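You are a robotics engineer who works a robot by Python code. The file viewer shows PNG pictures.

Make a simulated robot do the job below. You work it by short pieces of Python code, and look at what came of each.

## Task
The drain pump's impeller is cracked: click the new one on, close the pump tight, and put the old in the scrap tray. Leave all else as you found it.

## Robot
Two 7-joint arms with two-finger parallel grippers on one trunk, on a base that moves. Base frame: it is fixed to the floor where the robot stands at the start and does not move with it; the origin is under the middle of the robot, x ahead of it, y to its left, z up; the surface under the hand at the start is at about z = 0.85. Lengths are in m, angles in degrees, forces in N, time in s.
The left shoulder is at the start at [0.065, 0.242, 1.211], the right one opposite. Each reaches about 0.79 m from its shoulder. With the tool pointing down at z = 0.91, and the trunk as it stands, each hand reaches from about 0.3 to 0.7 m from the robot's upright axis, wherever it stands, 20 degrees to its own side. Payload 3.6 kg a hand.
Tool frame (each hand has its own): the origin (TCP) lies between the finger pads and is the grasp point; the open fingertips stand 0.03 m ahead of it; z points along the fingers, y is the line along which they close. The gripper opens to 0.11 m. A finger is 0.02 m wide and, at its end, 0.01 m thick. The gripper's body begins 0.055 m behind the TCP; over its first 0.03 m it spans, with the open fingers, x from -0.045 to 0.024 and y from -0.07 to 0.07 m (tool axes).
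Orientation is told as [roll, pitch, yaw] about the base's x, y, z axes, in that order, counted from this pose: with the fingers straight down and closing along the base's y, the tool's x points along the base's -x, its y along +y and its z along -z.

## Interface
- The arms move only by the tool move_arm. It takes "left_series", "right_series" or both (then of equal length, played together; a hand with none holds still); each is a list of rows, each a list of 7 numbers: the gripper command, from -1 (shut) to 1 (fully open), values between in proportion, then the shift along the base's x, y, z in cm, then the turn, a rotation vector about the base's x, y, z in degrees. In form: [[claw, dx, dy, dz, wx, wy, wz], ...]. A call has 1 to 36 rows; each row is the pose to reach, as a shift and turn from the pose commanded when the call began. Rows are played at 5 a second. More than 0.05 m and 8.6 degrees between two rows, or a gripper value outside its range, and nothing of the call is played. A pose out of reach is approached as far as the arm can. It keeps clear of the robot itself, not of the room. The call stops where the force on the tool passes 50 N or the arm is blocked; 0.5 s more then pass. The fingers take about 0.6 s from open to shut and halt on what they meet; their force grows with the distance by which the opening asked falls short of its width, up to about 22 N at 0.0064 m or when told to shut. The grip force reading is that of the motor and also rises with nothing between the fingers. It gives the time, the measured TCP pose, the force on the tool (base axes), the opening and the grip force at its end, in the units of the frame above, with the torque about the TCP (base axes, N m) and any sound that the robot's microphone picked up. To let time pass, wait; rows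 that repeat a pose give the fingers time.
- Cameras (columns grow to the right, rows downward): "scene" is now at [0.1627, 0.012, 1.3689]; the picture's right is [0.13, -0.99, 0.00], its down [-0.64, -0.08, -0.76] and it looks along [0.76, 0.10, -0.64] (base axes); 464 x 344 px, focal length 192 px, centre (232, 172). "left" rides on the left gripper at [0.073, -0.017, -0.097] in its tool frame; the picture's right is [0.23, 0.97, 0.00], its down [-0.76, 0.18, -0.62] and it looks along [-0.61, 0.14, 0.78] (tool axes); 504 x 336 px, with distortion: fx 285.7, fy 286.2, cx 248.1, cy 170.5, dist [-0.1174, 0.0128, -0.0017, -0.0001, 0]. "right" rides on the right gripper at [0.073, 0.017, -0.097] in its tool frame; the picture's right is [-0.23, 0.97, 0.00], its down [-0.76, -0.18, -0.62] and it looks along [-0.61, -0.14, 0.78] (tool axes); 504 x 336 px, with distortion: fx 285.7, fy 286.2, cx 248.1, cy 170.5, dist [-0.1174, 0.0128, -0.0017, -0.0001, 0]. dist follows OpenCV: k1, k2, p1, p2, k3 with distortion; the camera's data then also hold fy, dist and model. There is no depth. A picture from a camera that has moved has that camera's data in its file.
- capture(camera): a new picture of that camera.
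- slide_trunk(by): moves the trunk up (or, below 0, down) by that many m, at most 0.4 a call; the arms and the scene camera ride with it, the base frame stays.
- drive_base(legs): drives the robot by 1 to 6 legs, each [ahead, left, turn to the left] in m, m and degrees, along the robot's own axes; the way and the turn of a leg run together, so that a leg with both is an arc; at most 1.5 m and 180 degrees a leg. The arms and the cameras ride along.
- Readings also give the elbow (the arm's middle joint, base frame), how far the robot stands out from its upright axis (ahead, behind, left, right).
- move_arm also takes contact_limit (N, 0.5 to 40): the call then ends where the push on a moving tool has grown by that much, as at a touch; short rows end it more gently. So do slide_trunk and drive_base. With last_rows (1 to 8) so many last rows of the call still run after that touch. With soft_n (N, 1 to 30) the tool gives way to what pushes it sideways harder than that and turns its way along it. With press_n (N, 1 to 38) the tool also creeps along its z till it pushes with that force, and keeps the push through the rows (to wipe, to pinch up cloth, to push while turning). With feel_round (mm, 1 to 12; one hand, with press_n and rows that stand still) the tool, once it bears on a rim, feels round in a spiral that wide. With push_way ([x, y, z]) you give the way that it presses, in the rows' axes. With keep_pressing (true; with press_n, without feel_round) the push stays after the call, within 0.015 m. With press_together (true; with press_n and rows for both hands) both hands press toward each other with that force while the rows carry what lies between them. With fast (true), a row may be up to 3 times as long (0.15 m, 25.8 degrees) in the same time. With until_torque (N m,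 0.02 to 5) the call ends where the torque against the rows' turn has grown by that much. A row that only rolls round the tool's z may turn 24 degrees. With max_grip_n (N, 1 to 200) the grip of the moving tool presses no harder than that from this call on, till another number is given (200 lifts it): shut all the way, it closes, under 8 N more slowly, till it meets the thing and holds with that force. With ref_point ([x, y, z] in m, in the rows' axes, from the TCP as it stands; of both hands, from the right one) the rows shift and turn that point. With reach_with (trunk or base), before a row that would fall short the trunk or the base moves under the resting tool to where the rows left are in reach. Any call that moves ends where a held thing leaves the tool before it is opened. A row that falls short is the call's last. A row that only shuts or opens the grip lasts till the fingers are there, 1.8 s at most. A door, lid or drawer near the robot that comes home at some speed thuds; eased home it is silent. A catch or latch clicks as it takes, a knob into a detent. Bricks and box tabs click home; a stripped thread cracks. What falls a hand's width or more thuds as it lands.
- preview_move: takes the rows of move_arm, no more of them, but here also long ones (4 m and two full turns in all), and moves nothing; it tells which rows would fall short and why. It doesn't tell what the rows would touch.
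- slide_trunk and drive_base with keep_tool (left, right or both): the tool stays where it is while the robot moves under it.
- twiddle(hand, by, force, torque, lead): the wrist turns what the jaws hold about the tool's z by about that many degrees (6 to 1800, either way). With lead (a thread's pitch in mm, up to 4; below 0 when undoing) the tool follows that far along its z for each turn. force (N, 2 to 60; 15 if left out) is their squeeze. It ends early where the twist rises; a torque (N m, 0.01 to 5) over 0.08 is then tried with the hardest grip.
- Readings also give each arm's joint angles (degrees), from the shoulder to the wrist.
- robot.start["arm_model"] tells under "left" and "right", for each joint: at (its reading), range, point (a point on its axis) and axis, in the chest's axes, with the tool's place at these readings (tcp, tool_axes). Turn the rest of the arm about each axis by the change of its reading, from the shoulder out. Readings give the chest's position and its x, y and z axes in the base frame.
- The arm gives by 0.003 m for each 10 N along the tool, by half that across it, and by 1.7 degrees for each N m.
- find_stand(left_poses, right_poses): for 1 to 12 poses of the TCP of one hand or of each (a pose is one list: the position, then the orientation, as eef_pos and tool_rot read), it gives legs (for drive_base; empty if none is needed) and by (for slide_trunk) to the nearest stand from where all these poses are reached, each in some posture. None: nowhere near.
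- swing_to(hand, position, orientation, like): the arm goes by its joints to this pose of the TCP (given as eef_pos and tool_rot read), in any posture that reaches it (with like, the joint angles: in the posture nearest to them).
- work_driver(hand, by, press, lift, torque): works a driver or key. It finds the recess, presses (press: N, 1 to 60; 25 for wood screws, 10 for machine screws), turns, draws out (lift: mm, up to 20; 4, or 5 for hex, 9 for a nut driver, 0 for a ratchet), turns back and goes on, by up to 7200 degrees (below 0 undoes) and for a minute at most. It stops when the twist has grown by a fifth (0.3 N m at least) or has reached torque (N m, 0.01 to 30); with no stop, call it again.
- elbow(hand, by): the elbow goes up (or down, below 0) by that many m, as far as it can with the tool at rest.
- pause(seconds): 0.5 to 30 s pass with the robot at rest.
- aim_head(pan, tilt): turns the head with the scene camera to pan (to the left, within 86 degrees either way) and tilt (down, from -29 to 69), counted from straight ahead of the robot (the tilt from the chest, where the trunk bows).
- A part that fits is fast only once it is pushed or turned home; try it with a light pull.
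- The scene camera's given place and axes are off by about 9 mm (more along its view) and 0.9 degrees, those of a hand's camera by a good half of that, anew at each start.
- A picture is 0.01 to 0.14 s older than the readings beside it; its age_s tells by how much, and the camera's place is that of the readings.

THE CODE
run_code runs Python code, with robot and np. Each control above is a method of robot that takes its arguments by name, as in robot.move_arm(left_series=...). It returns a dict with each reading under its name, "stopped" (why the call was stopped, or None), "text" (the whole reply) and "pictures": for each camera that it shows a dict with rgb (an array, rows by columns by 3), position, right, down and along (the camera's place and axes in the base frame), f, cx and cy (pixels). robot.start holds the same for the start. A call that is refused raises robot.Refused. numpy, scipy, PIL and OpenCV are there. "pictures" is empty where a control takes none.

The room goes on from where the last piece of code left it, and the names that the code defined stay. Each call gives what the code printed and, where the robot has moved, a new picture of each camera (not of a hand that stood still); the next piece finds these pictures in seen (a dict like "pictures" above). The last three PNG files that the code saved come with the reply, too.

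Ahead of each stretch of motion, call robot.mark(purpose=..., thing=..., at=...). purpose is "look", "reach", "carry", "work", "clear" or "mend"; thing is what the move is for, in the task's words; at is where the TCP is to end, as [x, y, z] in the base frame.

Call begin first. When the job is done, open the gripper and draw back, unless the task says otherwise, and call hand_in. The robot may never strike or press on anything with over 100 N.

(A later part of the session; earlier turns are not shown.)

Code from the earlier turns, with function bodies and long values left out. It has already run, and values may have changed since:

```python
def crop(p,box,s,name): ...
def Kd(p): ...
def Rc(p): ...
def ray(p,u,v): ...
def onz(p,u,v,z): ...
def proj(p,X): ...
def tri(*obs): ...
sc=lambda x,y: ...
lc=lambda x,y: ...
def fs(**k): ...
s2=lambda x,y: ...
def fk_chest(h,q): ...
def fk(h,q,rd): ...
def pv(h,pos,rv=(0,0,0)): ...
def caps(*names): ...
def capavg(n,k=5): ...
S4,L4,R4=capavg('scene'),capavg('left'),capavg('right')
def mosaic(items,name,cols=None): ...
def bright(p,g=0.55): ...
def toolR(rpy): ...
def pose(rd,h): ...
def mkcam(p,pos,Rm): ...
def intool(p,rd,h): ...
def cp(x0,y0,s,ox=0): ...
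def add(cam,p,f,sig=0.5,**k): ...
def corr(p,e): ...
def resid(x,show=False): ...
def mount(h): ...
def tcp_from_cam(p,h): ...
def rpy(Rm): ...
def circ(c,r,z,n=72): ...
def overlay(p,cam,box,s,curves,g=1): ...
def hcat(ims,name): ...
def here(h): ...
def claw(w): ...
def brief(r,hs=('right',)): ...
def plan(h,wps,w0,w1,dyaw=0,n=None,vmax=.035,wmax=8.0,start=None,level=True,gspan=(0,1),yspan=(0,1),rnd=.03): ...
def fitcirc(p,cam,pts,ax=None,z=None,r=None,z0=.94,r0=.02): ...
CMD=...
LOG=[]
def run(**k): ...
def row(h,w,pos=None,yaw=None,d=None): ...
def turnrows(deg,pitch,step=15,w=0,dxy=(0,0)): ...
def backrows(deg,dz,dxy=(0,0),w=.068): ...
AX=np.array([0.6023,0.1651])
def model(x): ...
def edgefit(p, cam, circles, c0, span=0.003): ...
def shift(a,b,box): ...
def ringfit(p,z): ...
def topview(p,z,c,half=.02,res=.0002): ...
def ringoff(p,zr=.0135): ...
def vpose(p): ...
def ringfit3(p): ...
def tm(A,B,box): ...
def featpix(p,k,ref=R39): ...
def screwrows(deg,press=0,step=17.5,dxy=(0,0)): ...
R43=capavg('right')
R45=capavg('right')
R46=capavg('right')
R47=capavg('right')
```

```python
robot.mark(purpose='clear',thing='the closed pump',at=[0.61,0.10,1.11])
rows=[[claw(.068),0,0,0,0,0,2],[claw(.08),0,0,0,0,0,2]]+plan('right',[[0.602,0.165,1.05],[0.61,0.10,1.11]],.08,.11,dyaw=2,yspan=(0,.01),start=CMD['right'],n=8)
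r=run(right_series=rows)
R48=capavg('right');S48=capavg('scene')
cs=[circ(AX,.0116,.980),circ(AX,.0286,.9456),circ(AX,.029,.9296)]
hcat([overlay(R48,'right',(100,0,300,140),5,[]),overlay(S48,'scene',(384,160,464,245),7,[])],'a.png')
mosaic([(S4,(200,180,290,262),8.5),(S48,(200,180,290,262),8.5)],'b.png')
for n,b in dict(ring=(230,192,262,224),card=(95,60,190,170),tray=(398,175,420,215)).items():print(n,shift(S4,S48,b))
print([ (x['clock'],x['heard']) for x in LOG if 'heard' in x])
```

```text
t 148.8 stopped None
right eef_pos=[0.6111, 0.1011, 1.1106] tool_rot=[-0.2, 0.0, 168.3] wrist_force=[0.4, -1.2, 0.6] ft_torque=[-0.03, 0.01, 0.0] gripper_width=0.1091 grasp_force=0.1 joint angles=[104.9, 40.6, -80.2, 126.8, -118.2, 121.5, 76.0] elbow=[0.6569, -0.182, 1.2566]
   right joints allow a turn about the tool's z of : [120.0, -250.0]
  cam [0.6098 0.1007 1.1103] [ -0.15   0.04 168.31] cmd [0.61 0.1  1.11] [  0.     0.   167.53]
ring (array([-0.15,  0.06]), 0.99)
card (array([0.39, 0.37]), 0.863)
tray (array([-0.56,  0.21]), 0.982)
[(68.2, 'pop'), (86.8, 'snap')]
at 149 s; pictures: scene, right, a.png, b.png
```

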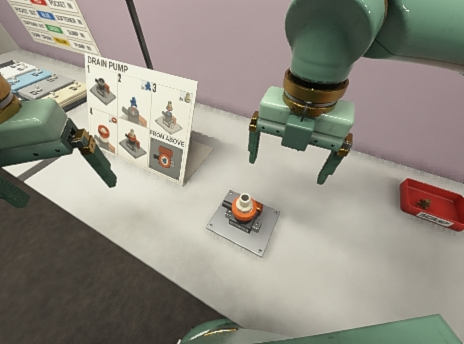

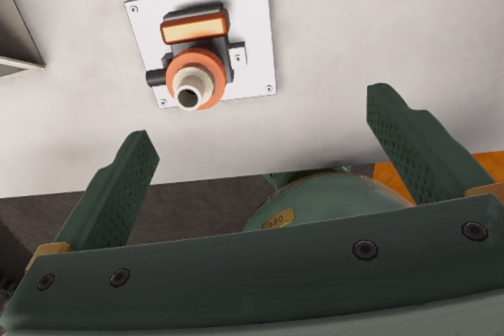

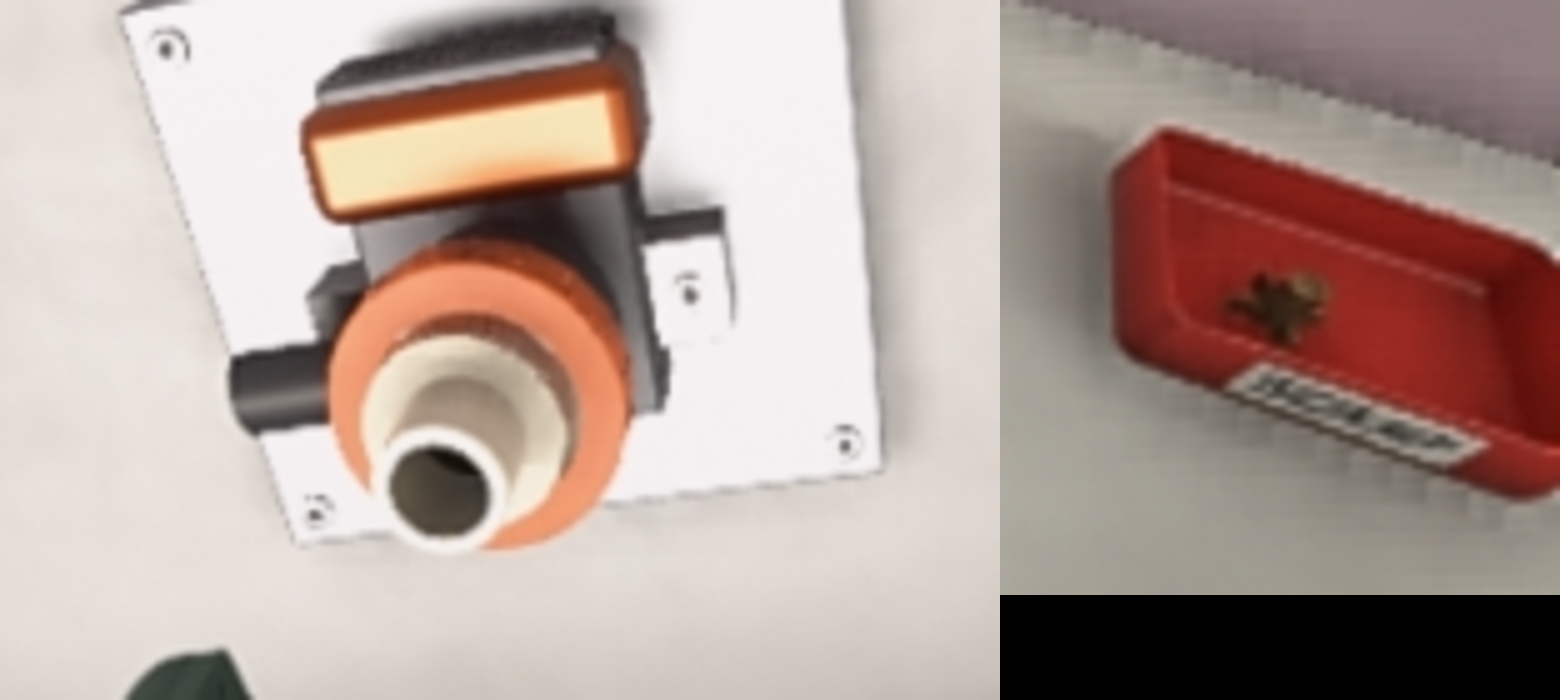

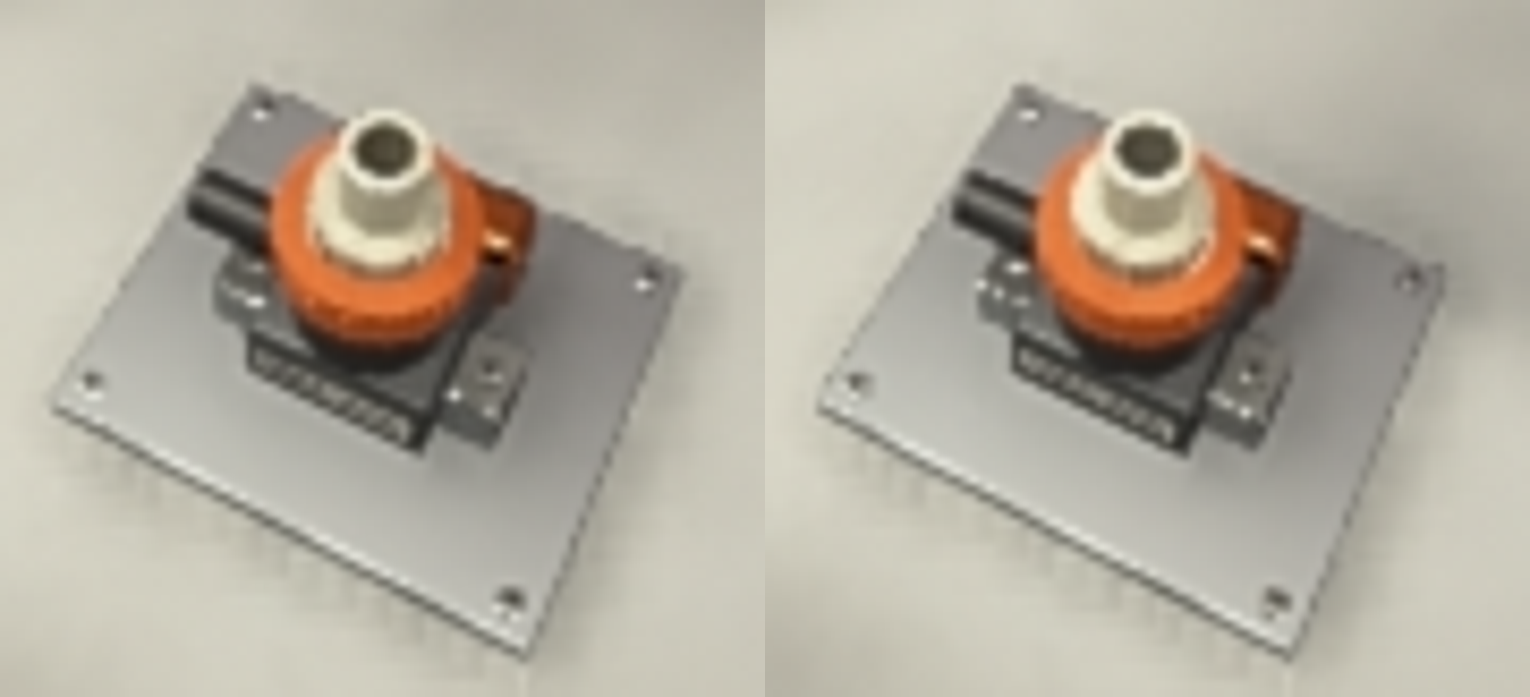

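Request:
hand_in()

```text
Handed in.
```

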